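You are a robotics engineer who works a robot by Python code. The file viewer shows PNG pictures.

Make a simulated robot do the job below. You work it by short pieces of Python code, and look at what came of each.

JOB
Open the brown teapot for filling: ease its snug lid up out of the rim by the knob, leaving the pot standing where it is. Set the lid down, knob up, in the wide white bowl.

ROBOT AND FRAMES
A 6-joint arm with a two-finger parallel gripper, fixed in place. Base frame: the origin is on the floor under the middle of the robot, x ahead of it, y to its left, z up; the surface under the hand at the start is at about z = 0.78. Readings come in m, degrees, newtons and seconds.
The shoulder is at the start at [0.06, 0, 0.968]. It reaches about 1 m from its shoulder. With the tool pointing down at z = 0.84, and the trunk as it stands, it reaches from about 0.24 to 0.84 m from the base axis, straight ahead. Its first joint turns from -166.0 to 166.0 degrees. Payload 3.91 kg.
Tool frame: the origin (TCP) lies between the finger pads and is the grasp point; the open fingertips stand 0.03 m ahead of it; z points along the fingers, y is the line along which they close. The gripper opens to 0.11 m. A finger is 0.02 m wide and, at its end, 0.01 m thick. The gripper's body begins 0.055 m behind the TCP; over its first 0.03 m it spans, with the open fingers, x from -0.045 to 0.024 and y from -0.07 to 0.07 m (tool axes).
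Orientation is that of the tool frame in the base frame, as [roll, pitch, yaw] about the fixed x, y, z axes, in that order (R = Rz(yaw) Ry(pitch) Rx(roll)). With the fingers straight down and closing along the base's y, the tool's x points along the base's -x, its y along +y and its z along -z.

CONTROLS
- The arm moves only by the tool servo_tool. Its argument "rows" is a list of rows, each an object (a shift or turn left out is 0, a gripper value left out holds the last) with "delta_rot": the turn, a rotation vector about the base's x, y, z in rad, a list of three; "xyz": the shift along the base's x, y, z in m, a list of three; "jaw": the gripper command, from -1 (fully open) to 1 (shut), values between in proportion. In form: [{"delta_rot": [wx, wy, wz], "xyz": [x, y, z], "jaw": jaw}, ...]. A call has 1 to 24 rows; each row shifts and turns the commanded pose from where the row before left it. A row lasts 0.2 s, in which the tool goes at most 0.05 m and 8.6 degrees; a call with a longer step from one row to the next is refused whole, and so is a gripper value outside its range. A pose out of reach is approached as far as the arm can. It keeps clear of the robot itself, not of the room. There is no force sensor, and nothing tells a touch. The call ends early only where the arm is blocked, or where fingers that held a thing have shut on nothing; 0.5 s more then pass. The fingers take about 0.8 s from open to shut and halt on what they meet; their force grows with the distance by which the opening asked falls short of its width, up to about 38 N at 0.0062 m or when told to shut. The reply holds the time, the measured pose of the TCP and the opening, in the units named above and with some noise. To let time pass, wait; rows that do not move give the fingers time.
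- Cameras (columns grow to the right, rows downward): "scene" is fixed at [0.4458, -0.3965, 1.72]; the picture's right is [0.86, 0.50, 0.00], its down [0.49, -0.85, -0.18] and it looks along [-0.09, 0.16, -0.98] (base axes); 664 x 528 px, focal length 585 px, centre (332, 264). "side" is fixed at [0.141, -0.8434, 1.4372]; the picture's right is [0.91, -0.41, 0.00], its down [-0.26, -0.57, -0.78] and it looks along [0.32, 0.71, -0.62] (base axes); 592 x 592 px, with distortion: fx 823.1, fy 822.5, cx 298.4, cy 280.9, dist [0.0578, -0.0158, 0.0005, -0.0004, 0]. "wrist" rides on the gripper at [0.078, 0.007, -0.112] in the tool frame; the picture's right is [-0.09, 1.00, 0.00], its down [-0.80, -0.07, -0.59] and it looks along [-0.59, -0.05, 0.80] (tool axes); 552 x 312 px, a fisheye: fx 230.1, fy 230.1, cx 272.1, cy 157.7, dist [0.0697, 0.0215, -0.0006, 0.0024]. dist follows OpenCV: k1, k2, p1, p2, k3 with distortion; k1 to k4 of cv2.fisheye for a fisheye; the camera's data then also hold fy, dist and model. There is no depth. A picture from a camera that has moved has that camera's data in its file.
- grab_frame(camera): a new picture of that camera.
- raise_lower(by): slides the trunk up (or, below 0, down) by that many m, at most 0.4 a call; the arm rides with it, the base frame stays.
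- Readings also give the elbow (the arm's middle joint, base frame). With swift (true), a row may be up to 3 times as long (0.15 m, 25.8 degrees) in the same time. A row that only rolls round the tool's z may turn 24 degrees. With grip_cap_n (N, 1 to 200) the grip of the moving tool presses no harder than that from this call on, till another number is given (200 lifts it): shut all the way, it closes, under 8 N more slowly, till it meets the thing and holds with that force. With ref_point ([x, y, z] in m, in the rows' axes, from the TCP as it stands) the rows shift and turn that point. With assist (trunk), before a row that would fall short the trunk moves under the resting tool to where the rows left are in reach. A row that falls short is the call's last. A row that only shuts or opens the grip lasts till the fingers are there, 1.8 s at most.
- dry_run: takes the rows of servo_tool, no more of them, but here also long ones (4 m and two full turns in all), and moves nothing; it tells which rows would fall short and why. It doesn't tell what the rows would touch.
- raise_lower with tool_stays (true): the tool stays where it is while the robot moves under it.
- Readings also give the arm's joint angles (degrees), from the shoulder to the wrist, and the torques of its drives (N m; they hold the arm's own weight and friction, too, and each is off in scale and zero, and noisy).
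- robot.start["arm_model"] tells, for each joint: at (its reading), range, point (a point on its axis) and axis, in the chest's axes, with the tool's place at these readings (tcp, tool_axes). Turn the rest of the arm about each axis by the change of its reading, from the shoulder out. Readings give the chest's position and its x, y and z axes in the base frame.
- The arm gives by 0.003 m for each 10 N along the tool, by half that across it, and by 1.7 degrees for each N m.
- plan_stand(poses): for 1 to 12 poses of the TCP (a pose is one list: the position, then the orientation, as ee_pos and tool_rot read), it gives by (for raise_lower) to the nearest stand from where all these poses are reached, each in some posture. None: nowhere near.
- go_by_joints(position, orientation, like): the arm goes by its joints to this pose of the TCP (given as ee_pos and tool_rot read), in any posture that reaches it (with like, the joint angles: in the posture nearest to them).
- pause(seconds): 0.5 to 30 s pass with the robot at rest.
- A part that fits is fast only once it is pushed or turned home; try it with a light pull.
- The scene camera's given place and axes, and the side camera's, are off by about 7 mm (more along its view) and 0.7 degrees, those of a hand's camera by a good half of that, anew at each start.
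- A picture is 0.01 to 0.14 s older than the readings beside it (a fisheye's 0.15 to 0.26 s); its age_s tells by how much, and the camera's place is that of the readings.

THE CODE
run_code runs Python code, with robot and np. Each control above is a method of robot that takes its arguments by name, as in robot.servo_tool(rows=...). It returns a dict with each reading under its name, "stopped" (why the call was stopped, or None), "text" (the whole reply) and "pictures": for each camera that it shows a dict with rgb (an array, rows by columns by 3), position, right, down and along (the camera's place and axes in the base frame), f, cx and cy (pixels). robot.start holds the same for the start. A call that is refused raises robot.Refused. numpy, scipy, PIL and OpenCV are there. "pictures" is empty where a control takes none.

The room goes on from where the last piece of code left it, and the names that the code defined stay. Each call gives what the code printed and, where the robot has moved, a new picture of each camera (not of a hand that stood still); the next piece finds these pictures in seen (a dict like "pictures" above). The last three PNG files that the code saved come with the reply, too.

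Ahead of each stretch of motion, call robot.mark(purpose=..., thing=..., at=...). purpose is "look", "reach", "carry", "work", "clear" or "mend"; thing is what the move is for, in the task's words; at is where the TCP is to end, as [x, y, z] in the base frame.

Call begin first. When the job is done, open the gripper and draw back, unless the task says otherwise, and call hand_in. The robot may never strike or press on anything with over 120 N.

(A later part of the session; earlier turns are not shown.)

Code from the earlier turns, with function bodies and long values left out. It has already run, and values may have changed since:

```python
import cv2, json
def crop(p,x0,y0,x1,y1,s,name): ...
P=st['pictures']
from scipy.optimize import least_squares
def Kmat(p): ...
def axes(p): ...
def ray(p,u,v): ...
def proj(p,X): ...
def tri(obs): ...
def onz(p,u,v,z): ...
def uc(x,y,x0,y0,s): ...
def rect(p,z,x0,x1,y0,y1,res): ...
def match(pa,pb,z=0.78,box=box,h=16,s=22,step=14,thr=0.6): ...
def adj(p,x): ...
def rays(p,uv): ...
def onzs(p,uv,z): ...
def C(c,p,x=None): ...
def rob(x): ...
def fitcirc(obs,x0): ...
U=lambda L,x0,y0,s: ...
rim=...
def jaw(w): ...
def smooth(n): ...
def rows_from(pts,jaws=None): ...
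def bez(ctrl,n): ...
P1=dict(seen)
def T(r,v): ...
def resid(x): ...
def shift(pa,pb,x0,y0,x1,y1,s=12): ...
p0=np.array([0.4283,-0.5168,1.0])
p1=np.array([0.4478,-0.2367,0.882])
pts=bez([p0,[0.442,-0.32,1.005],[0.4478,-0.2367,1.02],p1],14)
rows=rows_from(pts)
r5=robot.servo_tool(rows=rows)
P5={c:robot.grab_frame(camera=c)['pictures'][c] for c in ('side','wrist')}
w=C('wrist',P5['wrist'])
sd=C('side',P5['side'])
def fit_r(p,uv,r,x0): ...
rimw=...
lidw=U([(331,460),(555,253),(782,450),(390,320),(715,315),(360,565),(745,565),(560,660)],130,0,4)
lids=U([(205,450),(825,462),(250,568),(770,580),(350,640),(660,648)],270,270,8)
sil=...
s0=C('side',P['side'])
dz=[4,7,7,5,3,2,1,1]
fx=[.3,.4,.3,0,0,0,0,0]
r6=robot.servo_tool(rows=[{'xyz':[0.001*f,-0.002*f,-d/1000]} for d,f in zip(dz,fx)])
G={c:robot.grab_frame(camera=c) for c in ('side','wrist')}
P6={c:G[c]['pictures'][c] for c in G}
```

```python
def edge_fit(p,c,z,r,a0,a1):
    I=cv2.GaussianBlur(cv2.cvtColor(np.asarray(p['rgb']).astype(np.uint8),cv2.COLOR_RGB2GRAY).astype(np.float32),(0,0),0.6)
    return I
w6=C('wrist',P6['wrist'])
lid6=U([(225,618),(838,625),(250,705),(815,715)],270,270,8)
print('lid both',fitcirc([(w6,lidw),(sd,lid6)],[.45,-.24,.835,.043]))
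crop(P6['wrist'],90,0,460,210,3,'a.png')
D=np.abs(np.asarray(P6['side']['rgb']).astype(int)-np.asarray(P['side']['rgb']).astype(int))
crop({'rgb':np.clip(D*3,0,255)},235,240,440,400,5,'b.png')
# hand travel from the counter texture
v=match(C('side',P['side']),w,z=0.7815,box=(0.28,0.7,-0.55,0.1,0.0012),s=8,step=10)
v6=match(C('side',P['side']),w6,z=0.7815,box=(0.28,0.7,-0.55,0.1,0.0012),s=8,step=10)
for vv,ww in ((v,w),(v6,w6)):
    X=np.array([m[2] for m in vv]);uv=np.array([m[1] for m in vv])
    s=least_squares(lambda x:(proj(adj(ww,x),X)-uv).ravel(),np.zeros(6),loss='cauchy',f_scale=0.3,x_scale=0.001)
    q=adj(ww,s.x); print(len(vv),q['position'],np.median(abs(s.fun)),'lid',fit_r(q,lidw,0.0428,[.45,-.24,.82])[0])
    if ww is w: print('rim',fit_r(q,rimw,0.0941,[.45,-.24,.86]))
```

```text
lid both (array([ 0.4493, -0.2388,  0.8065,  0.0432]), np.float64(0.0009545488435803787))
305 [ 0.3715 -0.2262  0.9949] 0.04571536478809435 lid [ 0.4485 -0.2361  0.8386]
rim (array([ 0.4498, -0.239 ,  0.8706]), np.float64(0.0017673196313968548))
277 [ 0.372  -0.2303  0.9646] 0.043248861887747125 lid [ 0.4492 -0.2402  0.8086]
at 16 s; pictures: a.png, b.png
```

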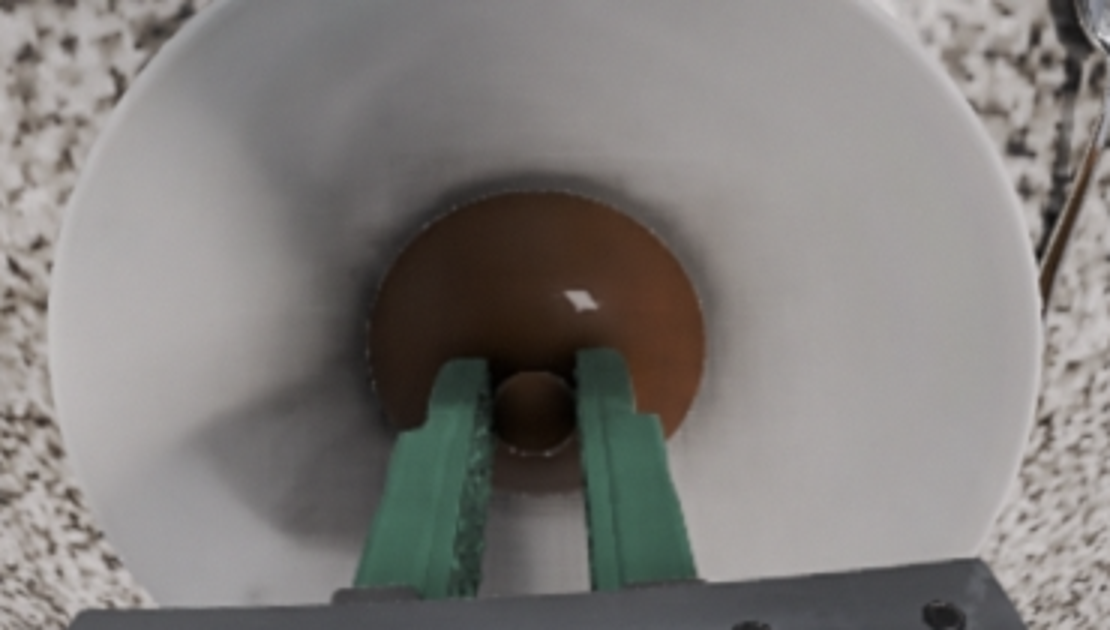

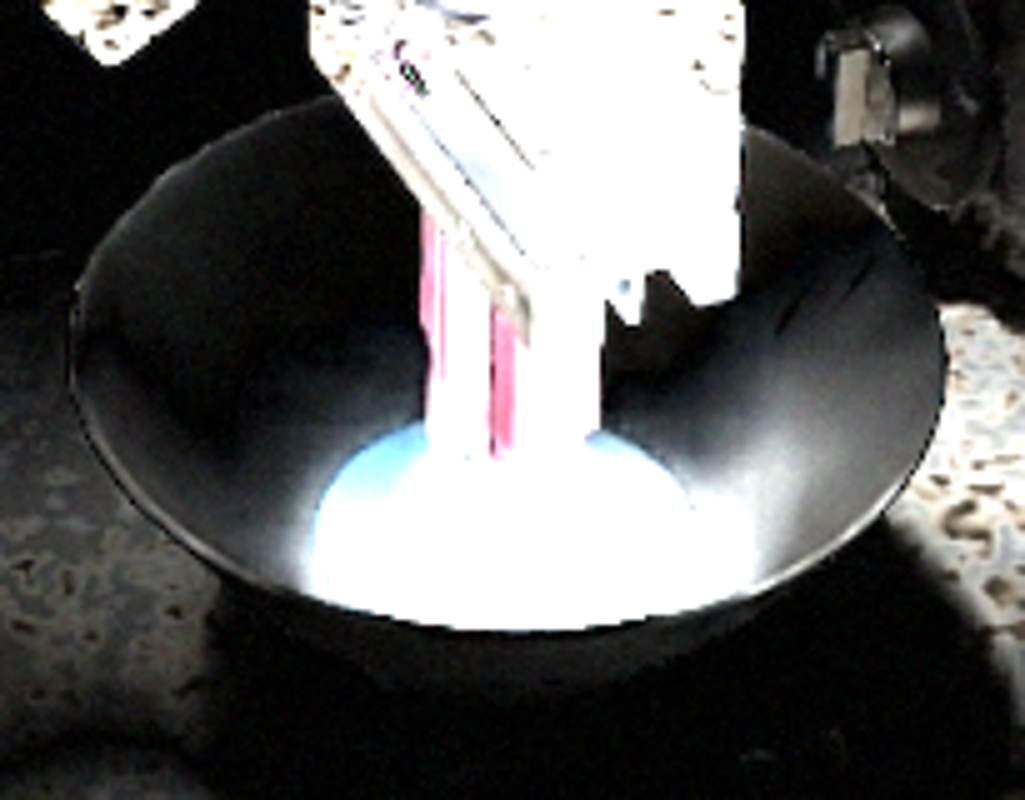

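```python
robot.mark(purpose='carry',thing="the teapot's lid",at=[0.4488,-0.2377,0.851])
r7=robot.servo_tool(rows=[{'xyz':[0.0001,0.0005,-0.00075]}]*2); print(r7['text'])
```

```text
time_s: 16.9
ee_pos: [0.448, -0.2373, 0.853]
tool_rot: [-179.9, -0.1, 179.9]
grip_width: 0.019
joint angles: [23.1, 37.2, 0.0, 95.8, -0.1, 47.0, -23.0]
joint torques: [0.39, -15.37, -0.37, -5.19, -0.62, -0.47, -0.11]
elbow: [0.2638, -0.0865, 1.3419]
joints allow a turn about the tool's z of: [190.0, -150.0]
trunk travel left (down, up): [-0.383, 0.157]
chest position: [0.0005, -0.0015, 0.9677]
chest axes: [[1.0, 0.0, -0.0005], [0.0, 1.0, 0.0004], [0.0005, -0.0004, 1.0]]
at 17 s; pictures: scene, wrist, side
```

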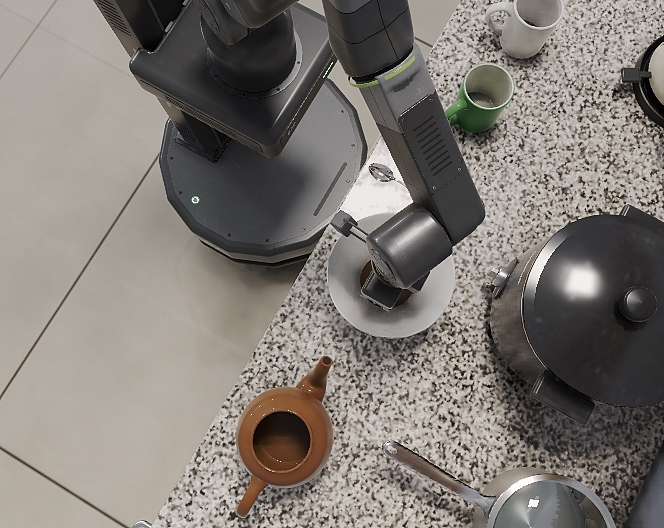

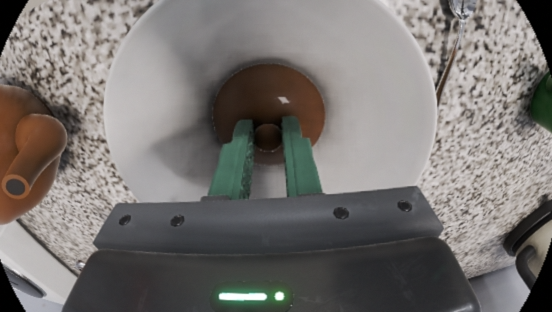

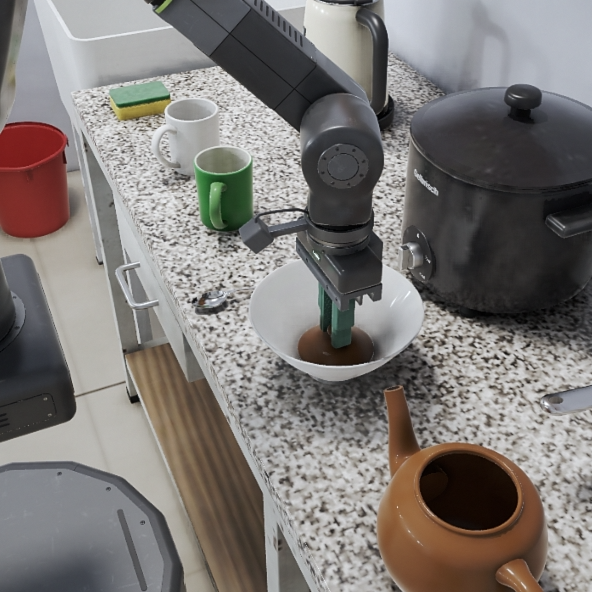

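```python
robot.mark(purpose='clear',thing="the teapot's lid",at=[0.448,-0.2375,1.04])
pts=bez([[0,0,0],[0,0,0.19]],7)
rows=[{'jaw':jaw(0.05)}]+rows_from(pts,[jaw(w_) for w_ in (0.05,0.05,0.065,0.08,0.095,0.11,0.11)])
r8=robot.servo_tool(rows=rows); print(r8['text'])
P8={c:robot.grab_frame(camera=c)['pictures'][c] for c in ('side','wrist','scene')}
print('spout shift',shift(P['side'],P8['side'],378,378,412,420),'scene',shift(P['scene'],P8['scene'],300,350,340,390))
crop(P8['wrist'],170,0,390,130,5,'a.png')
crop(P8['side'],235,240,440,400,5,'b.png')
```

```text
time_s: 19.5
ee_pos: [0.4488, -0.2372, 1.0407]
tool_rot: [180.0, 0.0, 179.9]
grip_width: 0.1096
joint angles: [23.2, 21.8, 0.0, 82.7, 0.0, 75.3, -23.1]
joint torques: [0.21, -13.52, -0.69, -8.47, -0.77, -0.04, -0.15]
elbow: [0.162, -0.0414, 1.3852]
joints allow a turn about the tool's z of: [190.0, -150.0]
trunk travel left (down, up): [-0.383, 0.157]
chest position: [0.0007, -0.0018, 0.9676]
chest axes: [[1.0, 0.0, -0.0007], [0.0, 1.0, 0.0006], [0.0007, -0.0006, 1.0]]
spout shift (-0.09, 0.35, 1.0) scene (-0.04, -0.02, 0.99)
at 19 s; pictures: scene, wrist, side, a.png, b.png
```

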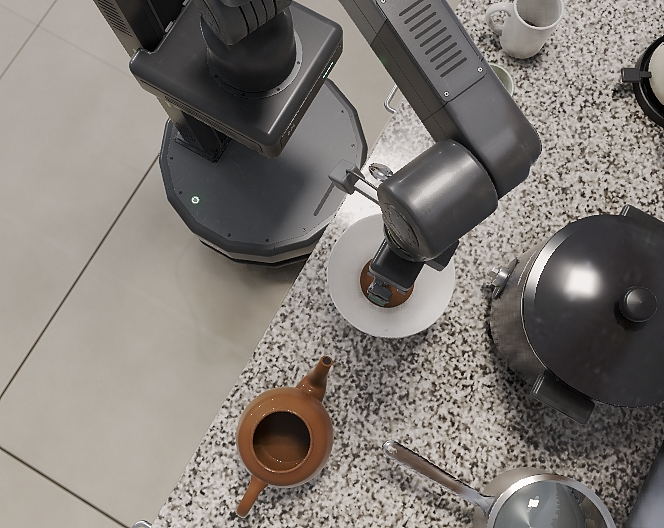

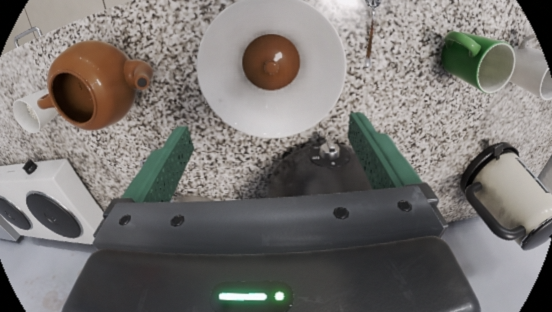

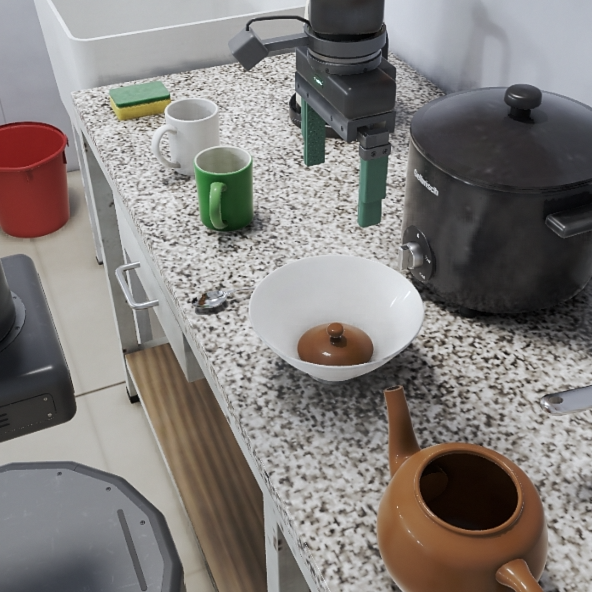

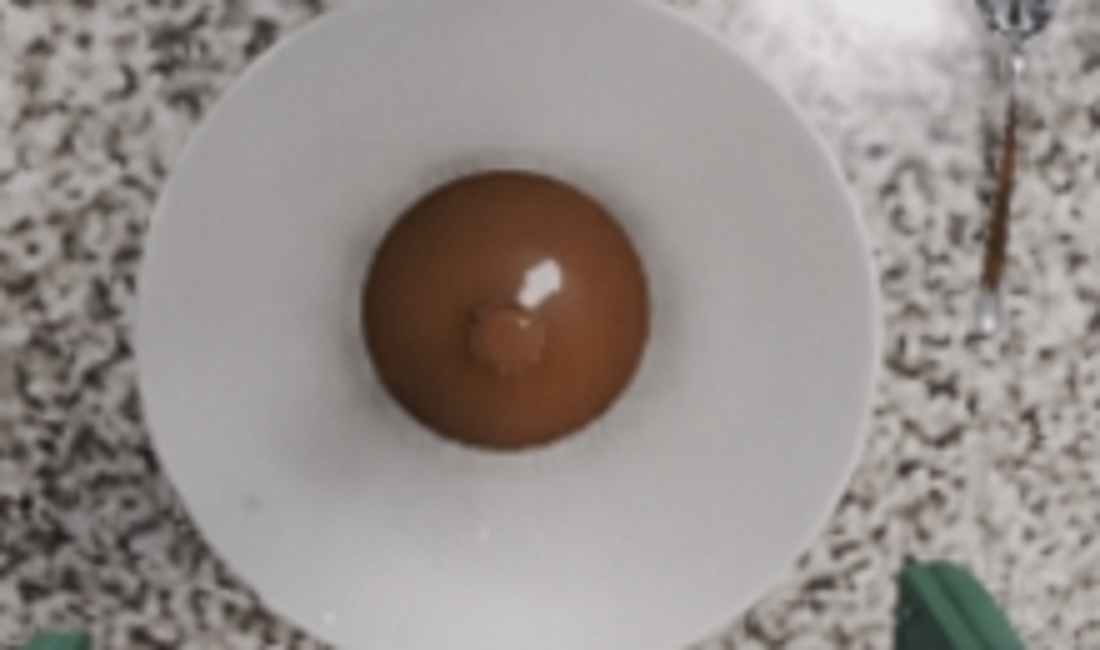

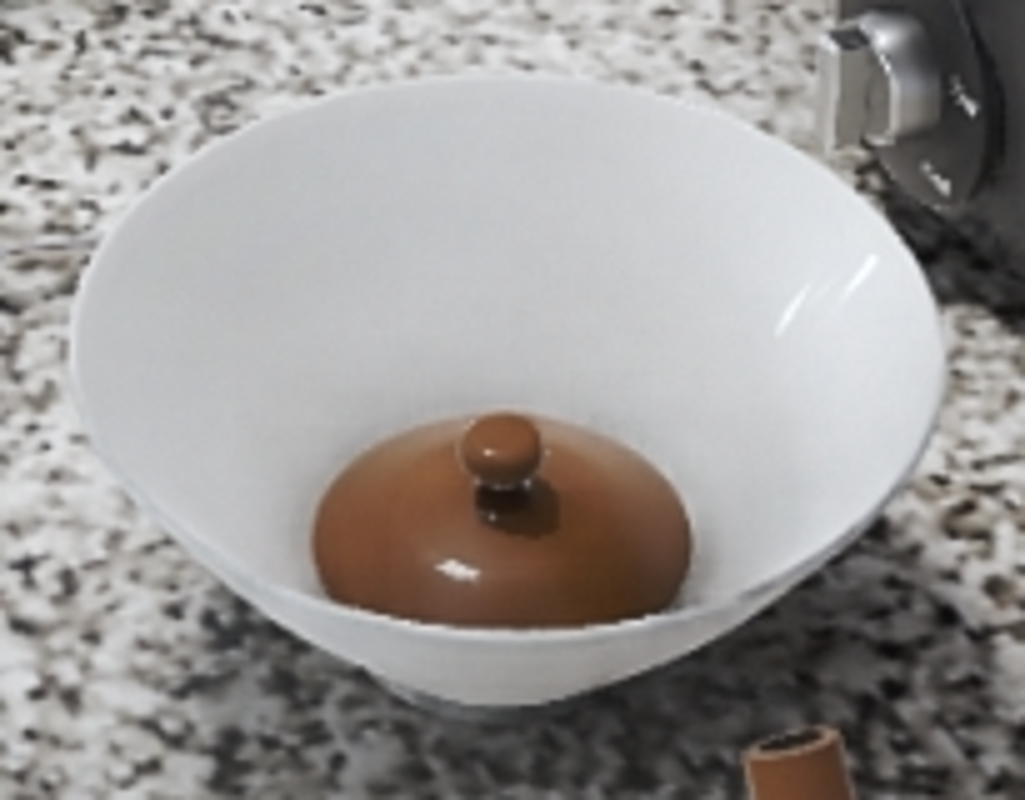

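Request:
hand_in()

```text
Handed in.
```

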